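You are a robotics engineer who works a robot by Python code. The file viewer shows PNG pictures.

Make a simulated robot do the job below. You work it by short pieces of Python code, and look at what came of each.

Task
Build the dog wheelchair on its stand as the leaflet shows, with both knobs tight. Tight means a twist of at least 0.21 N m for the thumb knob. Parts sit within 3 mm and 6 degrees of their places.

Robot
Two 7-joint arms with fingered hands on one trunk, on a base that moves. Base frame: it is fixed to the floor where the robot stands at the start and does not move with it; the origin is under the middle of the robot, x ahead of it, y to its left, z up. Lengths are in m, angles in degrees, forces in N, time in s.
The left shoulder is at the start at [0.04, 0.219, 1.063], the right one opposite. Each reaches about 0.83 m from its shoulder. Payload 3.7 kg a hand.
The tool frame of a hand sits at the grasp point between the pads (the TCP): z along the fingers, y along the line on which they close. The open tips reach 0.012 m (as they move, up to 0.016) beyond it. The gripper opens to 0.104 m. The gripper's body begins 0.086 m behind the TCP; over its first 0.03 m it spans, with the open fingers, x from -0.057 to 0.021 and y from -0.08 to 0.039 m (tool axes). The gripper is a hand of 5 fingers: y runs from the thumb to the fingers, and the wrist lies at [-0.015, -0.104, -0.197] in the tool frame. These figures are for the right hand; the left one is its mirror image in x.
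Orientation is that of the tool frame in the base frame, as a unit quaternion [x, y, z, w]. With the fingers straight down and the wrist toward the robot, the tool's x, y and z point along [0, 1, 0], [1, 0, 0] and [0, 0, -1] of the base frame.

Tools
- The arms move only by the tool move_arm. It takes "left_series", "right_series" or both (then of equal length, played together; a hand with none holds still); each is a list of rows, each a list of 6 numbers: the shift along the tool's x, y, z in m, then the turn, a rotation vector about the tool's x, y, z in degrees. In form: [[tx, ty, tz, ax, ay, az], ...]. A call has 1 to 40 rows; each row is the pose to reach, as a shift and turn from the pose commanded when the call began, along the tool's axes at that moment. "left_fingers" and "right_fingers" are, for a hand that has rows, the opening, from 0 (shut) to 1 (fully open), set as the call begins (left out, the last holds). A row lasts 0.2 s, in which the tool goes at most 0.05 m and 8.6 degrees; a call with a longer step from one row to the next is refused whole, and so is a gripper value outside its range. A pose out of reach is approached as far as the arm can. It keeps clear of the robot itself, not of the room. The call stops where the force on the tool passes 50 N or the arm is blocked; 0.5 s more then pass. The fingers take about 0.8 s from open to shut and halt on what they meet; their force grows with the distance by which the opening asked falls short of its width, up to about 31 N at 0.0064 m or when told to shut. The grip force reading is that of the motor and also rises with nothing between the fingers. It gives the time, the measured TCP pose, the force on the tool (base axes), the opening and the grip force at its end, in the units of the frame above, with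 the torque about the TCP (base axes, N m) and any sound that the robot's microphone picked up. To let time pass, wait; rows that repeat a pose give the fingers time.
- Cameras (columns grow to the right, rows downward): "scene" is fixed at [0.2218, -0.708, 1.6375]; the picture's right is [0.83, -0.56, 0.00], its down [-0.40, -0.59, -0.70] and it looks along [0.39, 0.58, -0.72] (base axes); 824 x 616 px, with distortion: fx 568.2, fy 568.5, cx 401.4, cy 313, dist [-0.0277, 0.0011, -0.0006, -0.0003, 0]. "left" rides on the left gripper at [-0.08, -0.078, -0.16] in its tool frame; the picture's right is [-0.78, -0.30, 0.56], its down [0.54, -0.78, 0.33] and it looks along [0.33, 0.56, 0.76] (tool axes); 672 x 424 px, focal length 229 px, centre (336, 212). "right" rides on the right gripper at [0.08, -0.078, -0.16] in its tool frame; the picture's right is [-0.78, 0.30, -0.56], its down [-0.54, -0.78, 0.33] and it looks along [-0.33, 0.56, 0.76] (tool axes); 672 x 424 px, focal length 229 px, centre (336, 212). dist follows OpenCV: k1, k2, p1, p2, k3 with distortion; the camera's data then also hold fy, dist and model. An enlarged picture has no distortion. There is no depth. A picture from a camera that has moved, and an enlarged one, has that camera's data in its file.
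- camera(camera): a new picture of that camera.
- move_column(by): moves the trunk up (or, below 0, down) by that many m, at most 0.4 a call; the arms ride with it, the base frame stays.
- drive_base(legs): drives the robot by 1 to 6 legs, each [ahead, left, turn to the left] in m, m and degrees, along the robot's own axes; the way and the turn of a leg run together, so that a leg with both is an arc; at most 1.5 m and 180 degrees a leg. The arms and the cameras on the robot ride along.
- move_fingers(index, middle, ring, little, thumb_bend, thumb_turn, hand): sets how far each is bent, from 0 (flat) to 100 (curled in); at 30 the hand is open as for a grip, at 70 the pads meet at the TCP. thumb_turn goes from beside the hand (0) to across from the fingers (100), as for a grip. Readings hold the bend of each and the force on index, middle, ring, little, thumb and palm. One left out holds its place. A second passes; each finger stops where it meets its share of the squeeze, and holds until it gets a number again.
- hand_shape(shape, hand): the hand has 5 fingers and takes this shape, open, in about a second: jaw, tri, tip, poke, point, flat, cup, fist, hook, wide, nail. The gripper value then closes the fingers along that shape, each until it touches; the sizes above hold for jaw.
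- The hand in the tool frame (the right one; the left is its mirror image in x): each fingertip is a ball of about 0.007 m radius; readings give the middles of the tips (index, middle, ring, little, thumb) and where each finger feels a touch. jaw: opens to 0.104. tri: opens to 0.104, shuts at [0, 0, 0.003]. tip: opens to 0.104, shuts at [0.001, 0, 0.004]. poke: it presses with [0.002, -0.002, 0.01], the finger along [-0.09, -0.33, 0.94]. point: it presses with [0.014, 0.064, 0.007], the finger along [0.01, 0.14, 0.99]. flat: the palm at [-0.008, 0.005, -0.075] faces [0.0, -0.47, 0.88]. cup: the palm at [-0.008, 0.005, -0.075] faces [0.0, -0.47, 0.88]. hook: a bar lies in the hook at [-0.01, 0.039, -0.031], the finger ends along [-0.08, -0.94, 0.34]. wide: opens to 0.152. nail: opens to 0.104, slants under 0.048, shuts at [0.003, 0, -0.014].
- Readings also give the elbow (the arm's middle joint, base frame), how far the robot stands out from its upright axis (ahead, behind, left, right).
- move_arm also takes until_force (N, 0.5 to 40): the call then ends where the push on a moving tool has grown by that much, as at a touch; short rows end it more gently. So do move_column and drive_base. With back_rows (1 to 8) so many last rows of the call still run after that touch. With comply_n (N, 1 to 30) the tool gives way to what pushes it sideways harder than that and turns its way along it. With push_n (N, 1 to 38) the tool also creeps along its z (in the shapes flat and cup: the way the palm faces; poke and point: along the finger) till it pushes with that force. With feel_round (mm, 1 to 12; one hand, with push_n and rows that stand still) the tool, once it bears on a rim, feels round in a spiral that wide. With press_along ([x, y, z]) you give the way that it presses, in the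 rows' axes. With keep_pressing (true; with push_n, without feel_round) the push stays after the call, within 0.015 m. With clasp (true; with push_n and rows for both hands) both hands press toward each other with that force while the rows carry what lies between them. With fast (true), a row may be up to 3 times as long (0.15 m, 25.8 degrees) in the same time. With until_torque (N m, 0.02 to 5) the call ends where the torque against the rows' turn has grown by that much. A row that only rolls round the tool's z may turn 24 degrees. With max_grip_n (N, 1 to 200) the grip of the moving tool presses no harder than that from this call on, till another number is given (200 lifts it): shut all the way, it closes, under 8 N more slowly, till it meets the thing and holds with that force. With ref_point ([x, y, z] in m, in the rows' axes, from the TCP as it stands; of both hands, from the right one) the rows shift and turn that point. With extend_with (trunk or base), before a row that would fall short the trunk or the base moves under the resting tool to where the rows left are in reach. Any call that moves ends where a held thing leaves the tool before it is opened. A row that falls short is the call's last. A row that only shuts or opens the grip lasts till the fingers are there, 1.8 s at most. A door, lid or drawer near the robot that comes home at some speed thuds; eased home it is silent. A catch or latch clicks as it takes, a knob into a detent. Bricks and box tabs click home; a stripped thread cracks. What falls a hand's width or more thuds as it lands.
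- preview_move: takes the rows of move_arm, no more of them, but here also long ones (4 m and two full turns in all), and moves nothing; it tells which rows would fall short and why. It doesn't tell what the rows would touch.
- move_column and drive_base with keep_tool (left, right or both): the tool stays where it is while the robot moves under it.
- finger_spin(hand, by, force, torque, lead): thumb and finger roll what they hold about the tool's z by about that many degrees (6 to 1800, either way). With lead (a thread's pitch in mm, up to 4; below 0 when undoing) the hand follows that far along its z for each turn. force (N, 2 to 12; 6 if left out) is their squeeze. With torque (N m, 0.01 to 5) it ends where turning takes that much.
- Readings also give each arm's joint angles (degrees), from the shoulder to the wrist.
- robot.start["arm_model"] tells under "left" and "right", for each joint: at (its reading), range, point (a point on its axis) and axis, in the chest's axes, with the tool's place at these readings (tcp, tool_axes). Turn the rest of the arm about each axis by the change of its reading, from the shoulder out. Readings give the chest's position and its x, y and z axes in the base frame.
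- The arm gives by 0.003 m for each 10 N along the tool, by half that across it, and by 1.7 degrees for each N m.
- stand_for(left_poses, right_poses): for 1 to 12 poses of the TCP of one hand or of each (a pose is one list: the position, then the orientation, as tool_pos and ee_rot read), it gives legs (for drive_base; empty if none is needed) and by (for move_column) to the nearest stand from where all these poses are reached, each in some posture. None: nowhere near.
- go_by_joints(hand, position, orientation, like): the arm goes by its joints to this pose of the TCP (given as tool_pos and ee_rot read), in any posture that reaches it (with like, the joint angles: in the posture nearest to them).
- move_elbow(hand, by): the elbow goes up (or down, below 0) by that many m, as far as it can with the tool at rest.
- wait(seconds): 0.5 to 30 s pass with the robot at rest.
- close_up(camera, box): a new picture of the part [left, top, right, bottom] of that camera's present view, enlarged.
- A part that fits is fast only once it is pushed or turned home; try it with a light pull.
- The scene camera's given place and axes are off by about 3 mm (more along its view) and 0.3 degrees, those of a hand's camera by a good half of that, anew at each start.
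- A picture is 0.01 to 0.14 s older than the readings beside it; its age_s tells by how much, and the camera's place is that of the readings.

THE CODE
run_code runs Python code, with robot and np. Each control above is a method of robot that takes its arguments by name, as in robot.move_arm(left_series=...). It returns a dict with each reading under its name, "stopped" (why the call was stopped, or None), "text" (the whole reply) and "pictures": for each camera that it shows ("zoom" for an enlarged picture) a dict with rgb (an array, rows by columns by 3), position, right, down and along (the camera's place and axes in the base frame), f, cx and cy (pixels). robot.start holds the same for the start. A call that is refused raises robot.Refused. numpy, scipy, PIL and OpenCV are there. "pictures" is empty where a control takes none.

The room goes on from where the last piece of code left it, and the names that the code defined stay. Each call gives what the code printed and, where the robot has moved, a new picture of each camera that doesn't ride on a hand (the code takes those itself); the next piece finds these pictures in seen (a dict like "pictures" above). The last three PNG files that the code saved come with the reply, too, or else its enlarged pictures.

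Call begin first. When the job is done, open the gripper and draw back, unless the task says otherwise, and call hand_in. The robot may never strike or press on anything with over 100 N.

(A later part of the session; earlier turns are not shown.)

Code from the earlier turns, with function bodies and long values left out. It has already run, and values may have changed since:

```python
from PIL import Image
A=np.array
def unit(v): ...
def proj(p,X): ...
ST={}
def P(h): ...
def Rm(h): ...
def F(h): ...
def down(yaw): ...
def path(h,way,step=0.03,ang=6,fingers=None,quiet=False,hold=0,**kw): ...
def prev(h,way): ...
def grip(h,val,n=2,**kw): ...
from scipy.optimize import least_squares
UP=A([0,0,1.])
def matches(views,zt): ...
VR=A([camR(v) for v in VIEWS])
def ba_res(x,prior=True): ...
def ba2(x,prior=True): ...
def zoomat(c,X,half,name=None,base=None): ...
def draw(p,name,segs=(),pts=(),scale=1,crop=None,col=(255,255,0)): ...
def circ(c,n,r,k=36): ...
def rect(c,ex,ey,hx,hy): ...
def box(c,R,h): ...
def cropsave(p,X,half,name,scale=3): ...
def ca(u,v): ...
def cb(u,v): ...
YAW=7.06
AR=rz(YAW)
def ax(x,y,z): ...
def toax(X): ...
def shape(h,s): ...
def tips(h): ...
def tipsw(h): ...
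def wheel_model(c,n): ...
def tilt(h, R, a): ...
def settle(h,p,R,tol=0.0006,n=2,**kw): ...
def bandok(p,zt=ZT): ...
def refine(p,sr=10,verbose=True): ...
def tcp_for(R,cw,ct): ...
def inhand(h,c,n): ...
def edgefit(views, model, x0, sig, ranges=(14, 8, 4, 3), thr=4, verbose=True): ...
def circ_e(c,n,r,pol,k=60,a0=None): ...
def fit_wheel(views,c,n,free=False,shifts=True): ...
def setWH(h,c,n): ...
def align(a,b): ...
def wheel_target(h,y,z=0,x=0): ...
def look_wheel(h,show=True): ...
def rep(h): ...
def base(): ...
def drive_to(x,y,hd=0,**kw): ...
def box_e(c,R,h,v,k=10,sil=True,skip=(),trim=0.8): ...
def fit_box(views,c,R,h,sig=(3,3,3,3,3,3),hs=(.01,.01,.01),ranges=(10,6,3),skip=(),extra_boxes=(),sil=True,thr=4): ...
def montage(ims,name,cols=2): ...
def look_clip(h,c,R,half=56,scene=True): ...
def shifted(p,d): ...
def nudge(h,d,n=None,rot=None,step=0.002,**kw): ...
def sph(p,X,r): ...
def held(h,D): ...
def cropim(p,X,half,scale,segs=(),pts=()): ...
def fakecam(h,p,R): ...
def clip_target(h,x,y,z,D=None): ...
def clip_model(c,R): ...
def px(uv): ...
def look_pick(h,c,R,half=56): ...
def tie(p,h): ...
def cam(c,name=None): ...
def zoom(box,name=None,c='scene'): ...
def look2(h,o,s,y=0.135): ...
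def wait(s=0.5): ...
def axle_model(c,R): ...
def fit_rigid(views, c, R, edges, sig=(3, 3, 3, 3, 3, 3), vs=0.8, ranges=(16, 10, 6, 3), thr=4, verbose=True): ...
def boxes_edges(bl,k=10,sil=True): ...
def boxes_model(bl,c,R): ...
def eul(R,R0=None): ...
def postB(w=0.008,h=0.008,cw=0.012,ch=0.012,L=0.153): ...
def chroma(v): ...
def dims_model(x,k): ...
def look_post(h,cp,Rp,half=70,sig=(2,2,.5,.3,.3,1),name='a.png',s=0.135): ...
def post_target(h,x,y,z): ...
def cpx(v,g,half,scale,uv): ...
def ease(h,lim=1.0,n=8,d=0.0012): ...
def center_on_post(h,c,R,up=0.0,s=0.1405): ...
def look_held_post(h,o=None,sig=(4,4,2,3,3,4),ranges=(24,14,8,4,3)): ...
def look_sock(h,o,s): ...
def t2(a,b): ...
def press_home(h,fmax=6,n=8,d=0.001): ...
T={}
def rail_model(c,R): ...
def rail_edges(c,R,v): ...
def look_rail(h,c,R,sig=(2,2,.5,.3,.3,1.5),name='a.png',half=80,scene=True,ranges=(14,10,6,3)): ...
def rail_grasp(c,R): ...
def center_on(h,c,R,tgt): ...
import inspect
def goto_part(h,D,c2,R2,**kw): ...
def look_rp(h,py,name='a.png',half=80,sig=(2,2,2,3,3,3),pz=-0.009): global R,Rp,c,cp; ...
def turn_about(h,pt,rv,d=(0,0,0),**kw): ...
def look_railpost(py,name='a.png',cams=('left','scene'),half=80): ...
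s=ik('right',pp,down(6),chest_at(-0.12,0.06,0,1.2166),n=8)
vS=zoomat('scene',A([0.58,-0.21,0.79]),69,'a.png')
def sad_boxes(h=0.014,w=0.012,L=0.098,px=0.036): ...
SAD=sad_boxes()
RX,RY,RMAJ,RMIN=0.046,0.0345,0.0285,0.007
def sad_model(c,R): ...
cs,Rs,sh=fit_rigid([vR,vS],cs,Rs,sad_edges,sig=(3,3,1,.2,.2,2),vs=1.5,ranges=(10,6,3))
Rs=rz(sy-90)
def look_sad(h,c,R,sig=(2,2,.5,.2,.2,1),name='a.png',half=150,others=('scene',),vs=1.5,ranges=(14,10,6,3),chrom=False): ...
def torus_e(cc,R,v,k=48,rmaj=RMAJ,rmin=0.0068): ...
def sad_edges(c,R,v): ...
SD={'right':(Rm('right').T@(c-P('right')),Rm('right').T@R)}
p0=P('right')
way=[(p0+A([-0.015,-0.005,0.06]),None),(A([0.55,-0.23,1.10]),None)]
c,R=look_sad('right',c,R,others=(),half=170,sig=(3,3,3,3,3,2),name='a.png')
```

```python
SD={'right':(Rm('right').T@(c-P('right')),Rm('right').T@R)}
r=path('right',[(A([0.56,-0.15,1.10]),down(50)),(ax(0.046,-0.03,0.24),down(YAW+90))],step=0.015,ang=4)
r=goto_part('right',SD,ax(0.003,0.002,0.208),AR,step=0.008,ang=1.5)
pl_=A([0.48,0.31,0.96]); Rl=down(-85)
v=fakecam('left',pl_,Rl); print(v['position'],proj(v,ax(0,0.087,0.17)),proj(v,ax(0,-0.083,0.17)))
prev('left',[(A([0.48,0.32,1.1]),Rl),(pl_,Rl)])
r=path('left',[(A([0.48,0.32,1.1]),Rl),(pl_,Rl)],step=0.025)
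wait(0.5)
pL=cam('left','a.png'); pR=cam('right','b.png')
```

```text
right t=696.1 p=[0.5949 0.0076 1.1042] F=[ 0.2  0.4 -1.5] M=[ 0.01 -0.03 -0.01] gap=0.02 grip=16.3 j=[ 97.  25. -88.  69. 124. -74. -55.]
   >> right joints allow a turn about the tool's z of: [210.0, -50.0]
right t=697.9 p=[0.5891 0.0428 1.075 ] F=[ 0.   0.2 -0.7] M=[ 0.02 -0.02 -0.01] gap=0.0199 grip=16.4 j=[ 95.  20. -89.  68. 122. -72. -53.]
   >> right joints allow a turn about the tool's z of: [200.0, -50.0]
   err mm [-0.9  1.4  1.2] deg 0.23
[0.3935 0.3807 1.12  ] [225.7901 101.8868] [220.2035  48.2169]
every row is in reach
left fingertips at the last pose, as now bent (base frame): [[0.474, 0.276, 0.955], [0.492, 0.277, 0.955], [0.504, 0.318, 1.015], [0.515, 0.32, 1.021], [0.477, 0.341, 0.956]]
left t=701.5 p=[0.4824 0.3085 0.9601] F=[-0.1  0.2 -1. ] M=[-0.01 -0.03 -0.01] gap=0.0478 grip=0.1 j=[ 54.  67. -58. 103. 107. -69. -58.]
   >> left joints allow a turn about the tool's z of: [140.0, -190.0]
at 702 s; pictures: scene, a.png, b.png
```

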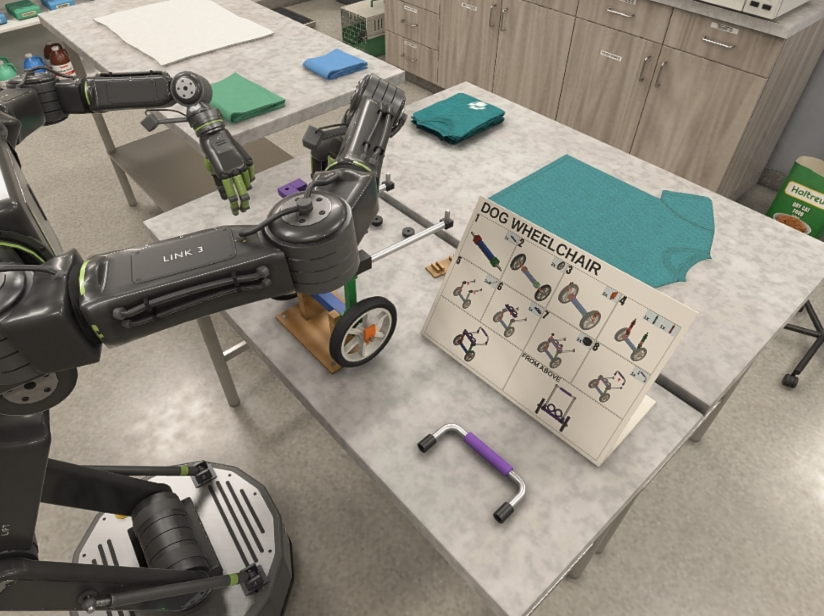

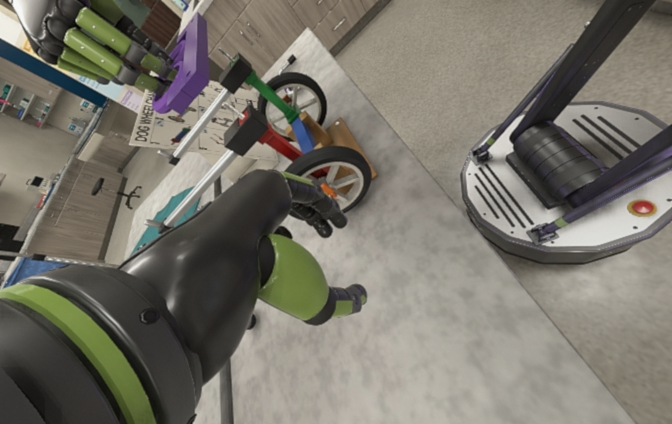

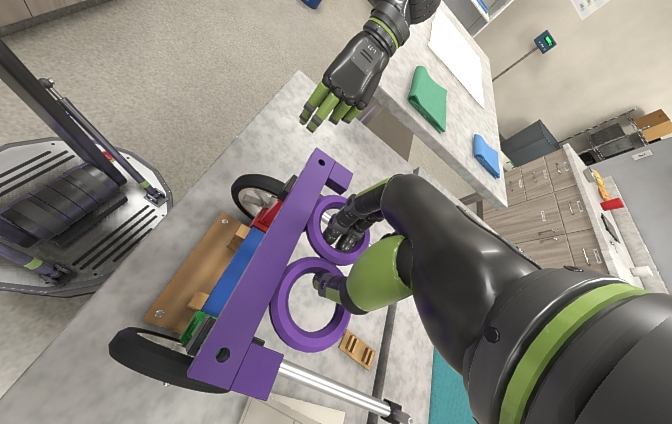

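```python
def stud_edges(c,R,v,z0=0.002,z1=0.024,k=12):
    w=v['position']-c; n=unit(np.cross(R[:,2],w)); t=np.linspace(z0,z1,k)[:,None]
    return [(c+R[:,2]*t+s*n*0.003,np.tile(s*n,(k,1)),np.tile(R[:,2],(k,1)),0) for s in(1,-1)]
def look_ss(name='a.png'):
    global c,R,VL,VR
    c,R=held('right',SD)
    VL=zoomat('left',ax(0.01,0.03,0.165),70); VR=zoomat('right',c+R@A([0.01,-0.035,0]),190)
    V=[VR,VL]
    c2,R2,sh=fit_rigid(V,c,R,sad_edges,sig=(3,3,3,2,2,2),ranges=(14,10,6,3),vs=1.5)
    print('saddle',toax(c2)*1000,eul(R2),'sh',(sh*1000).round(1).tolist())
    c,R=c2+sh[0],R2; SD['right']=(Rm('right').T@(c-P('right')),Rm('right').T@R)
    segs=[sad_model(c2+s,R2) for s in sh]
    for k in range(2):
        for py in(0.0873,-0.0825):
            segs[k]=segs[k]+[A([ax(0.003,py,0.146),ax(0.0035,py,0.172)])]+[A([c2+sh[k]+R2@A([0,np.sign(py)*0.085,z]) for z in(0,-0.04)])]
    montage([draw(v,None,s) for v,s in zip(V,segs)],name)
    return c2,R2,sh
c2,R2,sh=look_ss()
Image.fromarray(VL['rgb']).resize((1344,848),Image.LANCZOS).save('b.png')
```

```text
edgefit n 484 med px 0.4 inl 0.77 x [ 0.394 -2.532  0.265 -0.537 -2.034  0.032 -1.312  1.567  0.979  1.411 -2.2   -0.914]
saddle [  2.0497   1.4511 209.0933] [-0.8  -2.01 -0.12] sh [[-1.3, 1.6, 1.0], [1.4, -2.2, -0.9]]
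at 702 s; pictures: a.png, b.png
```

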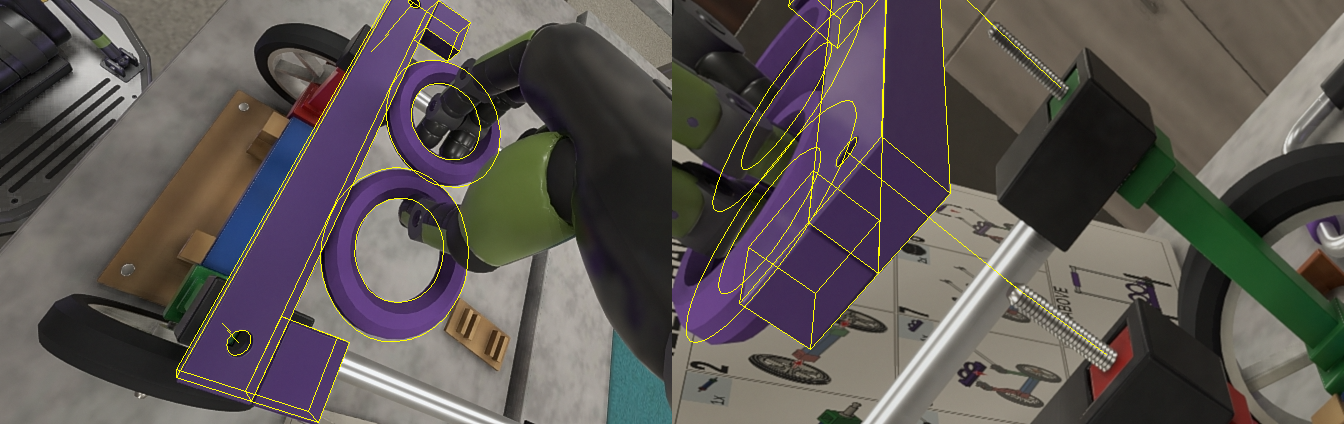

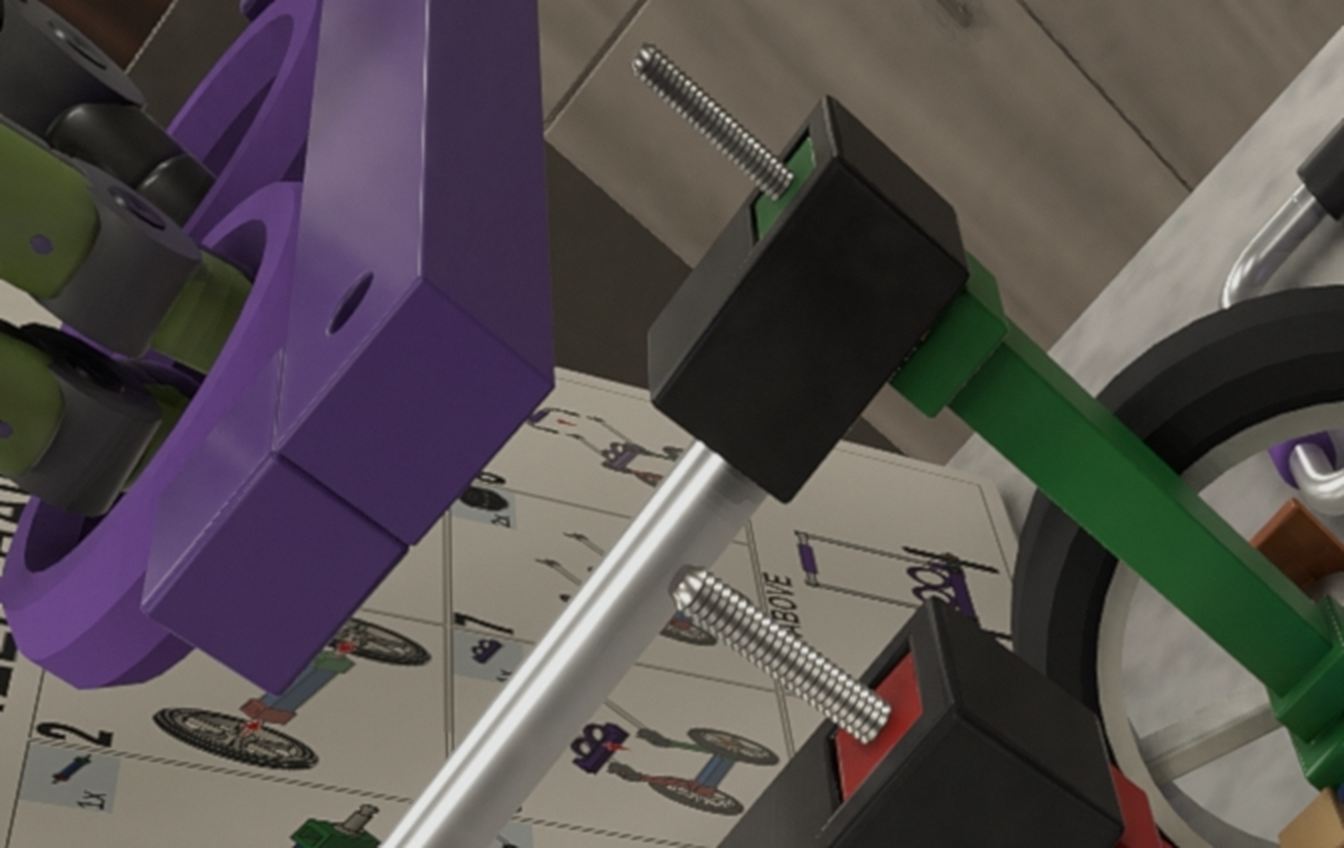

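```python
r=turn_about('right',c2,AR@A([0.8,2.8,0.1]),d=AR@A([0.0015,0,-0.018]),step=0.003,until_force=2)
wait(0.5)
c2,R2,sh=look_ss()
hg=c+R@A([0,-0.085,0]); hr=c+R@A([0,0.085,0])
v1=zoomat('right',hg,56); v2=zoomat('right',hr,56)
montage([v1['rgb'],v2['rgb'],VL['rgb']] if False else [draw(v1),draw(v2),draw(VL)],'b.png')
```

```text
right p=[0.5903 0.0419 1.0536] Fax=[-0.1 -0.5 -1.2] Max=[0.02 0.01 0.01] gap=0.0199 ff=[7.1, 8.0, 0.0, 0.0, 15.4, 0.1] 
edgefit n 523 med px 0.46 inl 0.71 x [ 0.734 -1.368 -0.598  0.016  0.086  0.255 -1.25   1.371  0.512  1.434 -1.713 -0.661]
saddle [  2.9169   0.1097 190.7862] [0.04 0.8  0.61] sh [[-1.2, 1.4, 0.5], [1.4, -1.7, -0.7]]
Traceback (most recent call last):
  File "code160", line 6, in <module>
    montage([v1['rgb'],v2['rgb'],VL['rgb']] if False else [draw(v1),draw(v2),draw(VL)],'b.png')
                                                           ~~~~^^^^
TypeError: draw() missing 1 required positional argument: 'name'
at 704 s; pictures: scene, a.png
```

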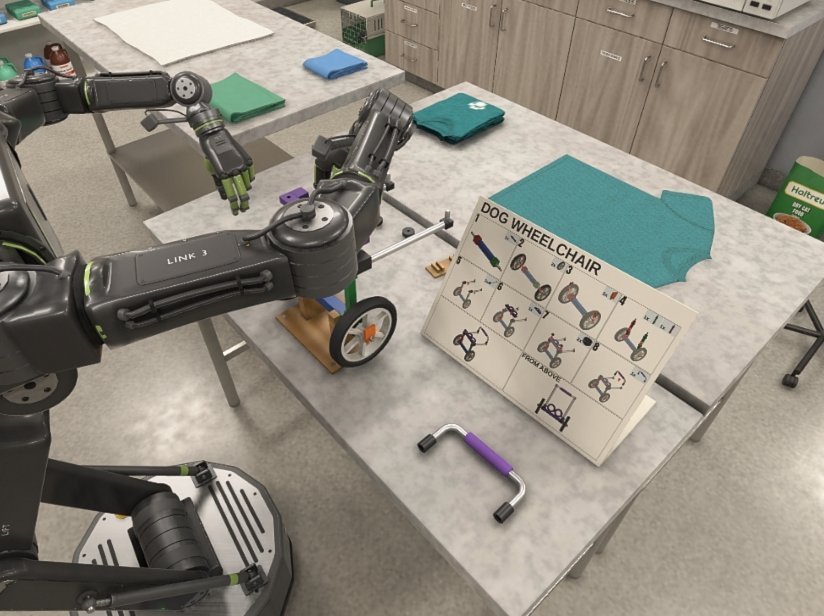

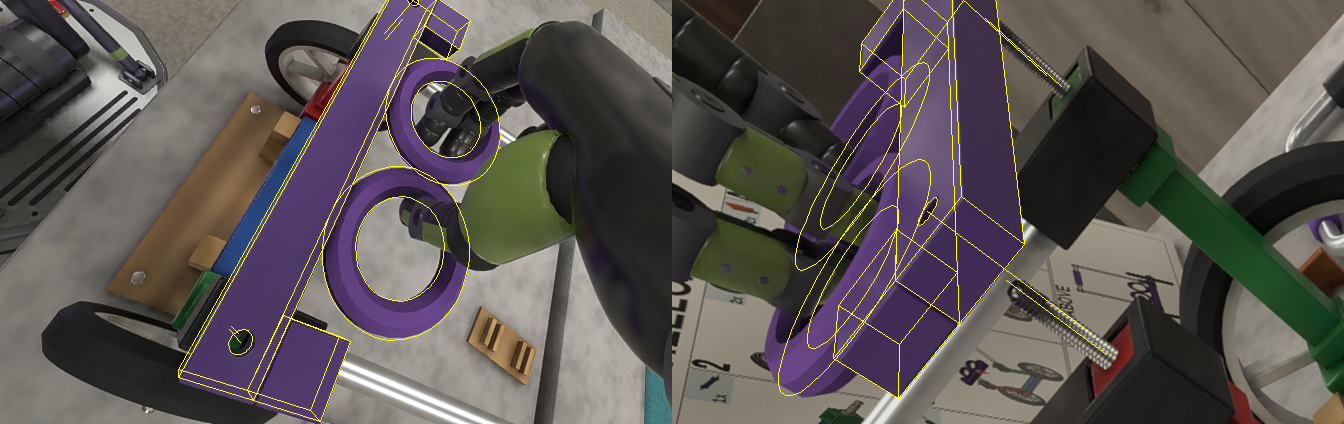

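```python
def holeviews(name='b.png'):
    hg=c+R@A([0,-0.085,0]); hr=c+R@A([0,0.085,0])
    v1=zoomat('right',hg,56); v2=zoomat('right',hr,56)
    v3=zoomat('left',ax(0.003,0.087,0.172),56); v4=zoomat('left',ax(0.003,-0.083,0.172),56)
    sg=[circ(hg,R[:,2],0.0035),circ(hg-R[:,2]*0.014,R[:,2],0.0035)]
    montage([cropim(v1,hg,160,2.2),cropim(v2,hr,160,2.2),cropim(v3,ax(0.003,0.087,0.172),200,1.76),cropim(v4,ax(0.003,-0.083,0.172),200,1.76)],name)
    return v1,v2,v3,v4
v1,v2,v3,v4=holeviews()
```

```text
at 704 s; pictures: b.png
```

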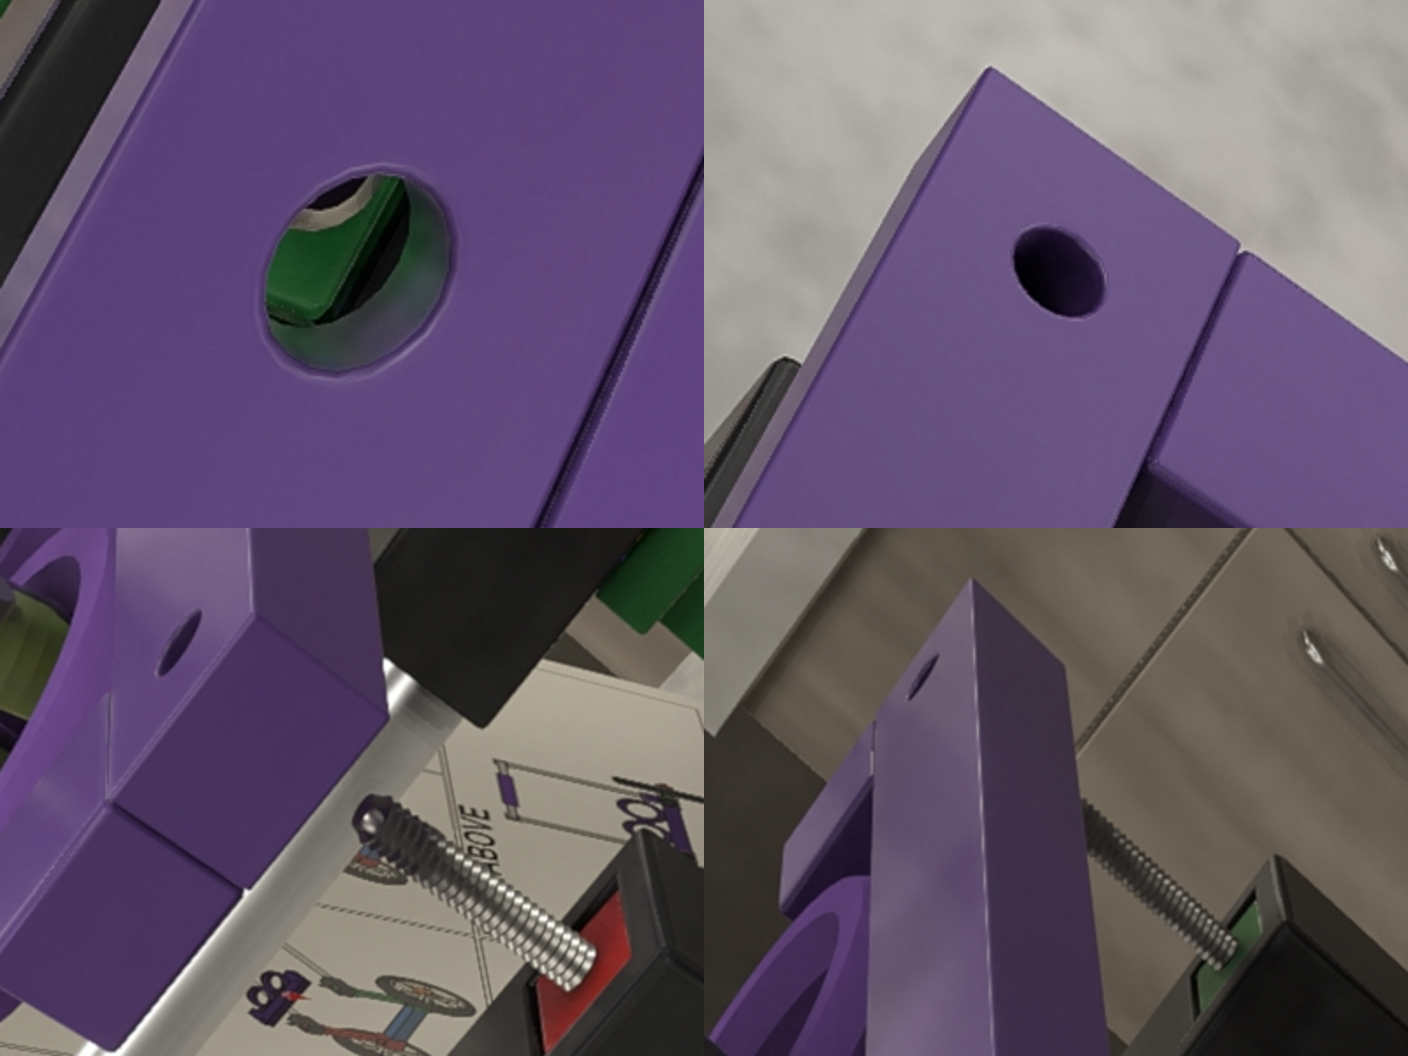

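```python
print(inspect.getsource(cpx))
hg=c+R@A([0,-0.085,0])
# local refit of the hole in the right view
uvs=[(295,228),(330,229),(358,214),(374,190),(373,176)]
def circfit(pts,r):
    s=least_squares(lambda x:np.linalg.norm(pts-x,axis=1)-r,pts.mean(0)+A([-0.001,0.002])); return s.x,s.fun
top=[(263,310),(285,213),(385,165),(455,245),(420,335),(335,380)]
def bp(v,g,half,sc,uv,c0,n): 
    u,w=cpx(v,g,half,sc,uv); d=v['along']+v['right']*(u-v['cx'])/v['f']+v['down']*(w-v['cy'])/v['f']; return v['position']+d*((c0-v['position'])@n)/(d@n)
T=A([((bp(v1,hg,160,2.2,uv,hg,R[:,2])-hg)@R)[:2] for uv in top]); s=least_squares(lambda x:np.linalg.norm(T-x[:2],axis=1)-x[2],[0,0,0.0035]); print('hole',s.x*1000); h0=s.x[:2]
for dz in (0.017,0.020,0.023):
    T=A([((bp(v1,hg,160,2.2,uv,hg-R[:,2]*dz,R[:,2])-hg)@R)[:2] for uv in uvs]); x,f=circfit(T,0.003); print(dz,'stud-hole',(x-h0)*1000,f*1000)
# left view: saddle refit in these two pictures, then the studs
cL,RL,_=fit_rigid([VL],c2+sh[1],R2,sad_edges,sig=(1,1,1,.5,.5,.5),ranges=(6,3))
for v,g,uvl,yy in((v3,ax(0.003,0.087,0.172),[(372-0,820-528),(575,968-528)],0.085),(v4,ax(0.003,-0.083,0.172),[(1095-704,830-528),(1225-704,958-528)],-0.085)):
    for uv in uvl:
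        for dy in(0,0.002):
            X=bp(v,g,200,1.76,uv,cL+RL@A([0,yy+dy,0]),RL[:,1]); print(yy,dy,((X-cL)@RL*1000).round(1))
```

```text
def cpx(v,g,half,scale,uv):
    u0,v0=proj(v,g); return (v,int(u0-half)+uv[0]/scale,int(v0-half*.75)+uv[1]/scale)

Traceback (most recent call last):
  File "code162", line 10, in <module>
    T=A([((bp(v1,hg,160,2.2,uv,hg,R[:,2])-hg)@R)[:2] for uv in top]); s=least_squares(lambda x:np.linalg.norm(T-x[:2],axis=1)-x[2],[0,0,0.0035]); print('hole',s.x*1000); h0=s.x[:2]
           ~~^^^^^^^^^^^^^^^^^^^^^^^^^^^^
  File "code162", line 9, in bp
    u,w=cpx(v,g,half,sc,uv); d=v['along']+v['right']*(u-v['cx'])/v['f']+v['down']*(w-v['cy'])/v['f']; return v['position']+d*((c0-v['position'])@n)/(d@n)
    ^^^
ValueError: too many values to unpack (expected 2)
at 704 s; pictures: none, as the robot has not moved
```

```python
def bp(v,g,half,sc,uv,c0,n): 
    _,u,w=cpx(v,g,half,sc,uv); d=v['along']+v['right']*(u-v['cx'])/v['f']+v['down']*(w-v['cy'])/v['f']; return v['position']+d*((c0-v['position'])@n)/(d@n)
T=A([((bp(v1,hg,160,2.2,uv,hg,R[:,2])-hg)@R)[:2] for uv in top]); s=least_squares(lambda x:np.linalg.norm(T-x[:2],axis=1)-x[2],[0,0,0.0035]); print('hole',s.x*1000); h0=s.x[:2]
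for dz in (0.017,0.020,0.023):
    T=A([((bp(v1,hg,160,2.2,uv,hg-R[:,2]*dz,R[:,2])-hg)@R)[:2] for uv in uvs]); x,f=circfit(T,0.003); print(dz,'stud-hole',(x-h0)*1000,f*1000)
cL,RL,_=fit_rigid([VL],c2+sh[1],R2,sad_edges,sig=(1,1,1,.5,.5,.5),ranges=(6,3))
for v,g,uvl,yy in((v3,ax(0.003,0.087,0.172),[(372-0,820-528),(575,968-528)],0.085),(v4,ax(0.003,-0.083,0.172),[(1095-704,830-528),(1225-704,958-528)],-0.085)):
    for uv in uvl:
        for dy in(0,0.002):
            X=bp(v,g,200,1.76,uv,cL+RL@A([0,yy+dy,0]),RL[:,1]); print(yy,dy,((X-cL)@RL*1000).round(1))
```

```text
hole [ 0.3024 -0.0452  3.9769]
0.017 stud-hole [-1.3344  2.3441] [-0.1957  0.0882  0.2217  0.0712 -0.2937]
0.02 stud-hole [-0.8639  2.1675] [-0.1923  0.0825  0.2181  0.0728 -0.292 ]
0.023 stud-hole [-0.3932  1.9908] [-0.1884  0.0765  0.2143  0.0744 -0.2901]
edgefit n 208 med px 0.46 inl 0.77 x [ 0.139 -0.797 -0.141 -0.067  0.115 -0.316  0.    -0.    -0.   ]
0.085 0 [  2.6  85.  -22.2]
0.085 0.002 [  1.9  87.  -21.6]
0.085 0 [  2.6  85.  -46.8]
0.085 0.002 [  1.8  87.  -46. ]
-0.085 0 [  0.  -85.  -24.9]
-0.085 0.002 [ -0.5 -83.  -24.6]
-0.085 0 [  1.1 -85.  -46.7]
-0.085 0.002 [  0.6 -83.  -46.2]
at 704 s; pictures: none, as the robot has not moved
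```

```python
r=turn_about('right',c,A([0,0,-0.7]),d=AR@A([0.0008,0.002,-0.004]),step=0.002,until_force=2)
wait(0.5)
c2,R2,sh=look_ss()
v1,v2,v3,v4=holeviews()
```

```text
right p=[0.5909 0.0438 1.0507] Fax=[-0.   0.5 -0.3] Max=[-0.   -0.02  0.01] gap=0.02 ff=[7.3, 8.5, 0.0, 0.0, 16.0, 0.1] 
edgefit n 531 med px 0.43 inl 0.73 x [-0.142 -1.053 -1.066 -0.037  0.004  0.026 -1.264  1.196  0.867  1.228 -1.459 -1.134]
saddle [  3.5009   2.5262 187.409 ] [-0.13  0.93 -0.18] sh [[-1.3, 1.2, 0.9], [1.2, -1.5, -1.1]]
at 706 s; pictures: scene, a.png, b.png
```

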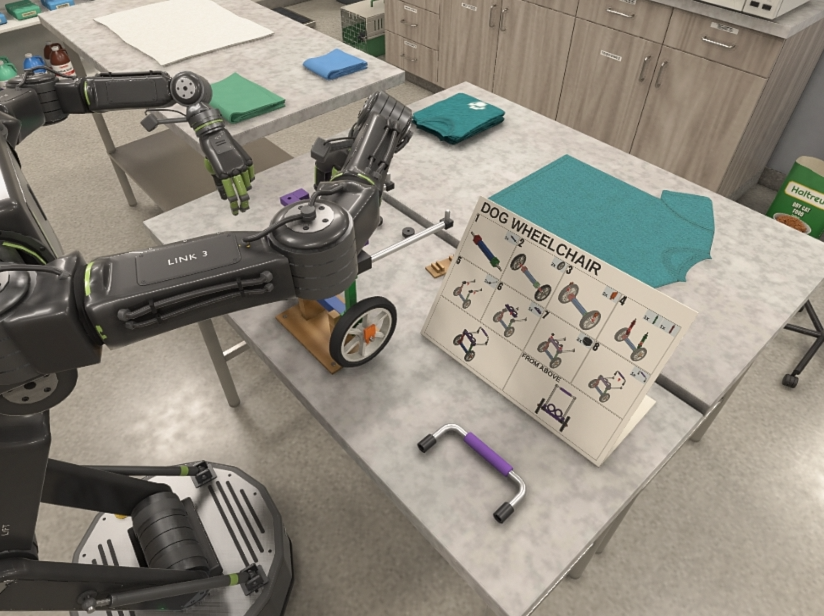

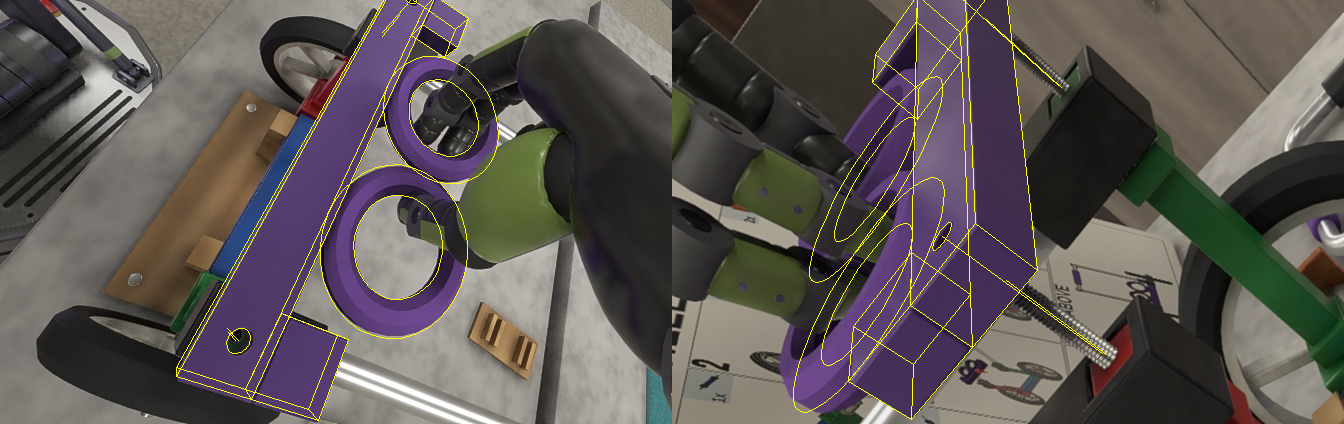

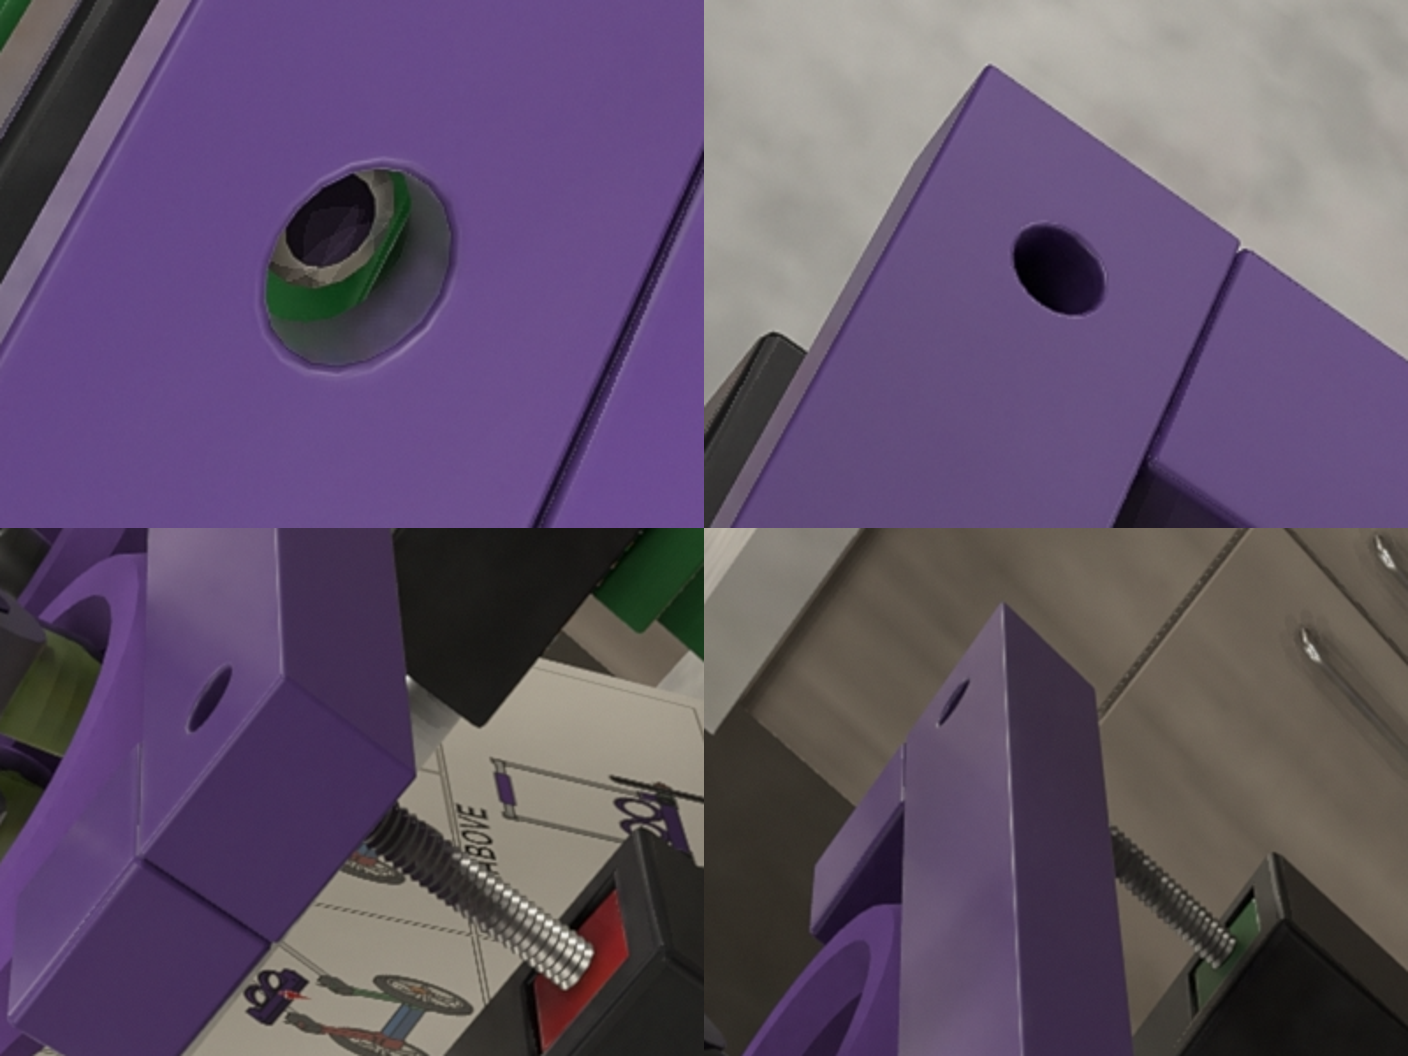

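```python
hg=c+R@A([0,-0.085,0])
print((bp(v1,hg,160,2.2,(330,219),hg-R[:,2]*0.018,R[:,2])-hg)@R*1000)
r=nudge('right',AR@A([0,0,-0.009]),step=0.001,until_force=2)
wait(0.5)
c2,R2,sh=look_ss()
v1,v2,v3,v4=holeviews()
```

```text
[  0.9675   0.1805 -18.    ]
right p=[0.592  0.0429 1.0428] Fax=[-0.2 -0.1 -1. ] Max=[ 0.01 -0.    0.  ] gap=0.02 ff=[7.6, 8.4, 0.1, 0.0, 15.8, 0.0] 
edgefit n 534 med px 0.48 inl 0.73 x [-0.043 -1.008 -1.147  0.004 -0.051 -0.084 -0.817  1.174  0.878  0.807 -1.425 -1.165]
saddle [  4.4297   1.6468 179.3249] [-0.11  0.88 -0.27] sh [[-0.8, 1.2, 0.9], [0.8, -1.4, -1.2]]
at 709 s; pictures: scene, a.png, b.png
```

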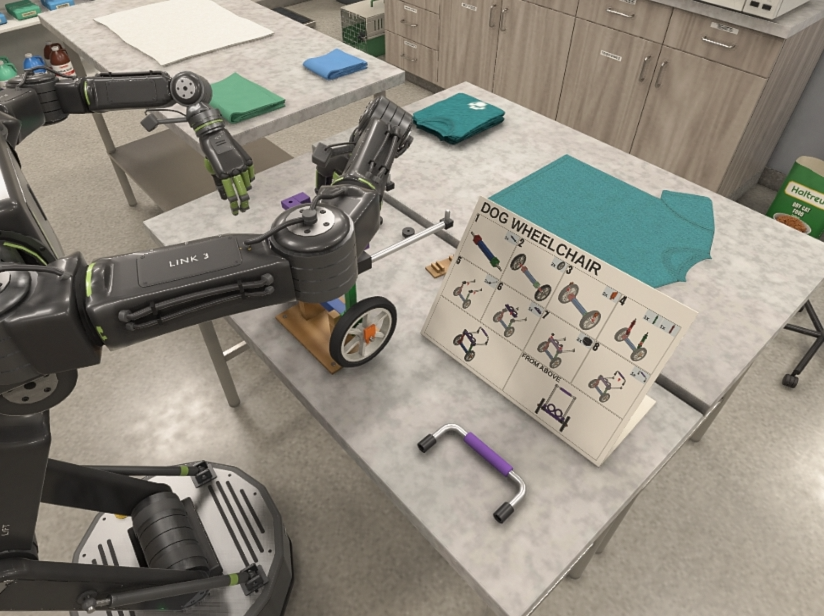

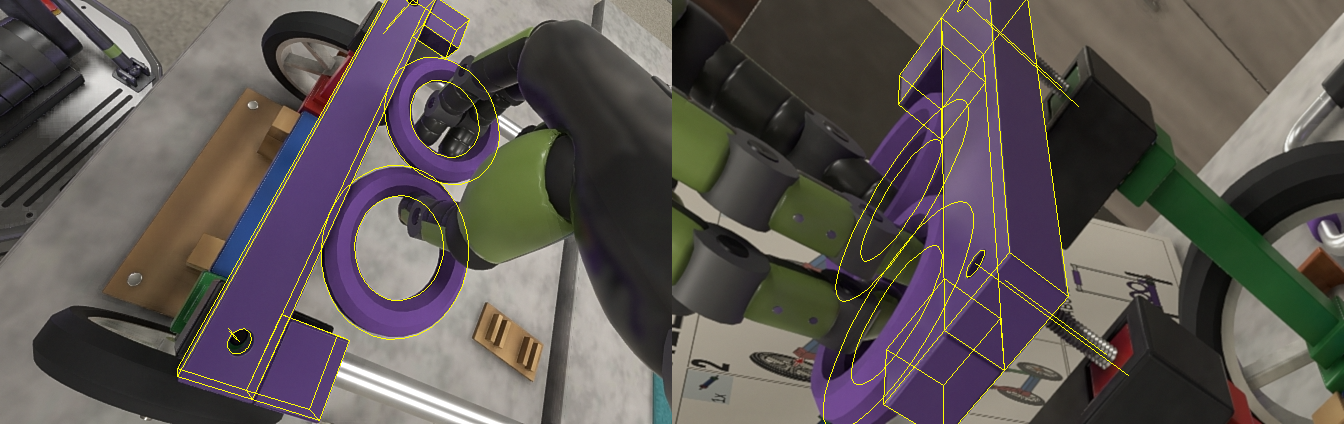

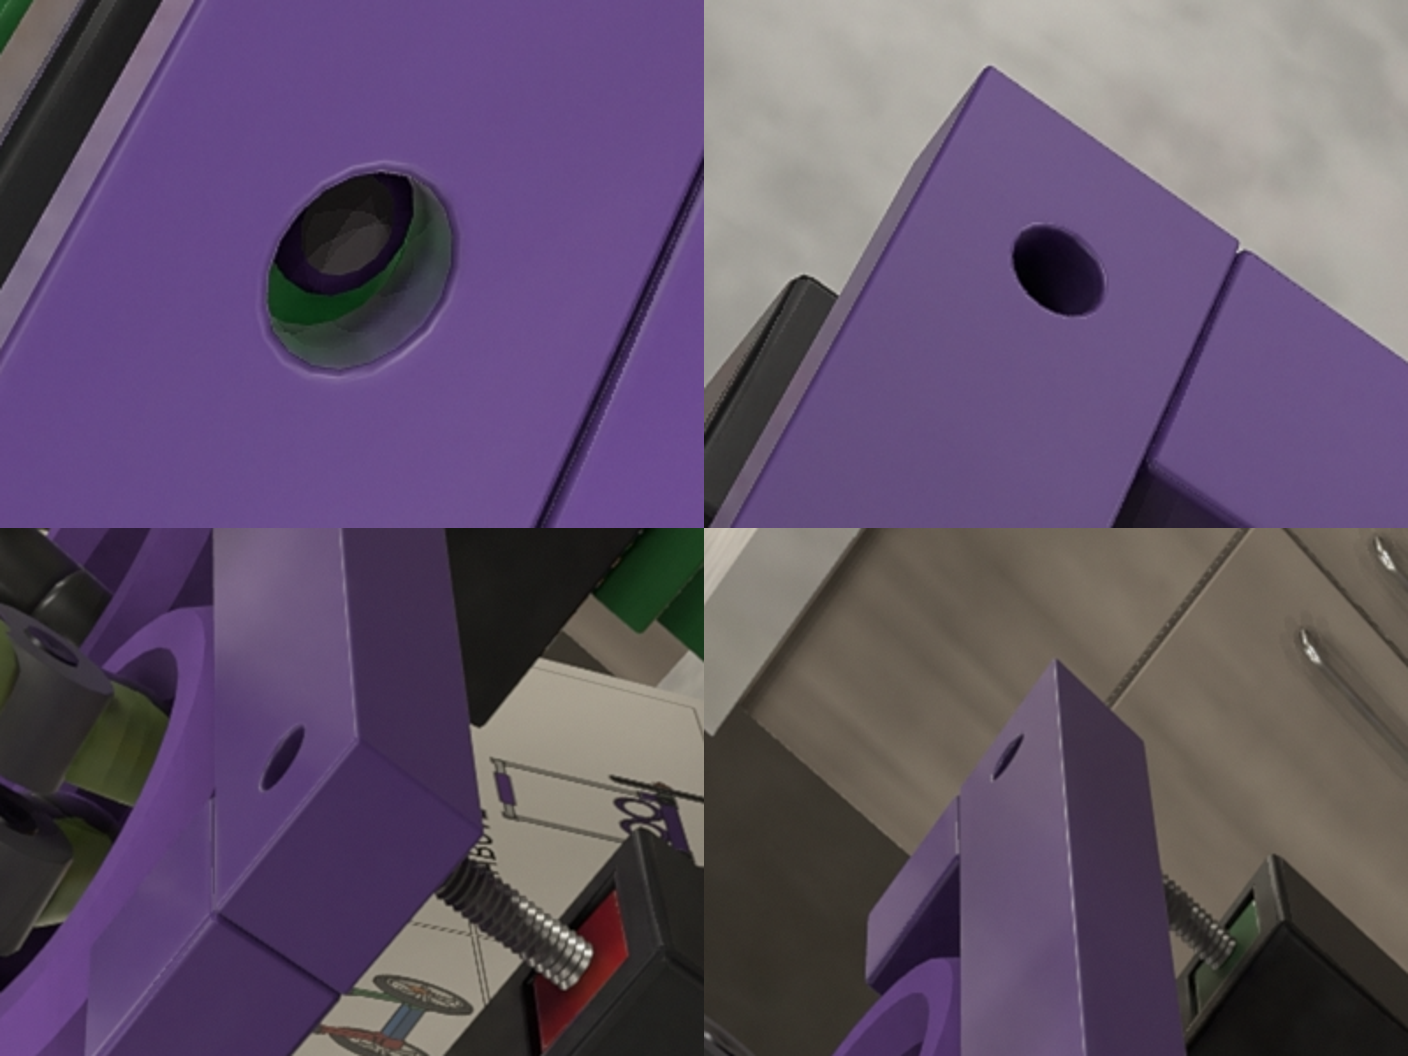

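```python
r=nudge('right',AR@A([-0.0006,0.0005,-0.012]),step=0.001,until_force=2.5)
if not r['stopped']: r=nudge('right',AR@A([-0.0002,0,-0.010]),step=0.001,until_force=2.5)
wait(0.5); print(F('right'))
c2,R2,sh=look_ss()
v1,v2,v3,v4=holeviews()
```

```text
right p=[0.5908 0.0436 1.0296] Fax=[-0.1 -1.1 -0.3] Max=[-0.   -0.02 -0.04] gap=0.02 ff=[7.2, 8.5, 0.0, 0.0, 15.9, 0.1] 
right p=[0.5909 0.0435 1.0236] Fax=[-0.4 -0.1 -0.7] Max=[ 0.01 -0.02 -0.02] gap=0.02 ff=[8.1, 7.6, 0.1, 0.1, 15.9, 0.0] STOP stopped in row 11 (right hand): the force on the tool changed by as much as was asked; the
[-0.2  0.3 -1.6]
edgefit n 551 med px 0.47 inl 0.71 x [-0.827 -0.864 -0.56   0.019  0.874  0.315 -0.053  1.249  0.68  -0.154 -1.465 -0.82 ]
saddle [  2.0322   3.1676 160.6208] [0.   1.74 0.08] sh [[-0.1, 1.2, 0.7], [-0.2, -1.5, -0.8]]
at 716 s; pictures: scene, a.png, b.png
```

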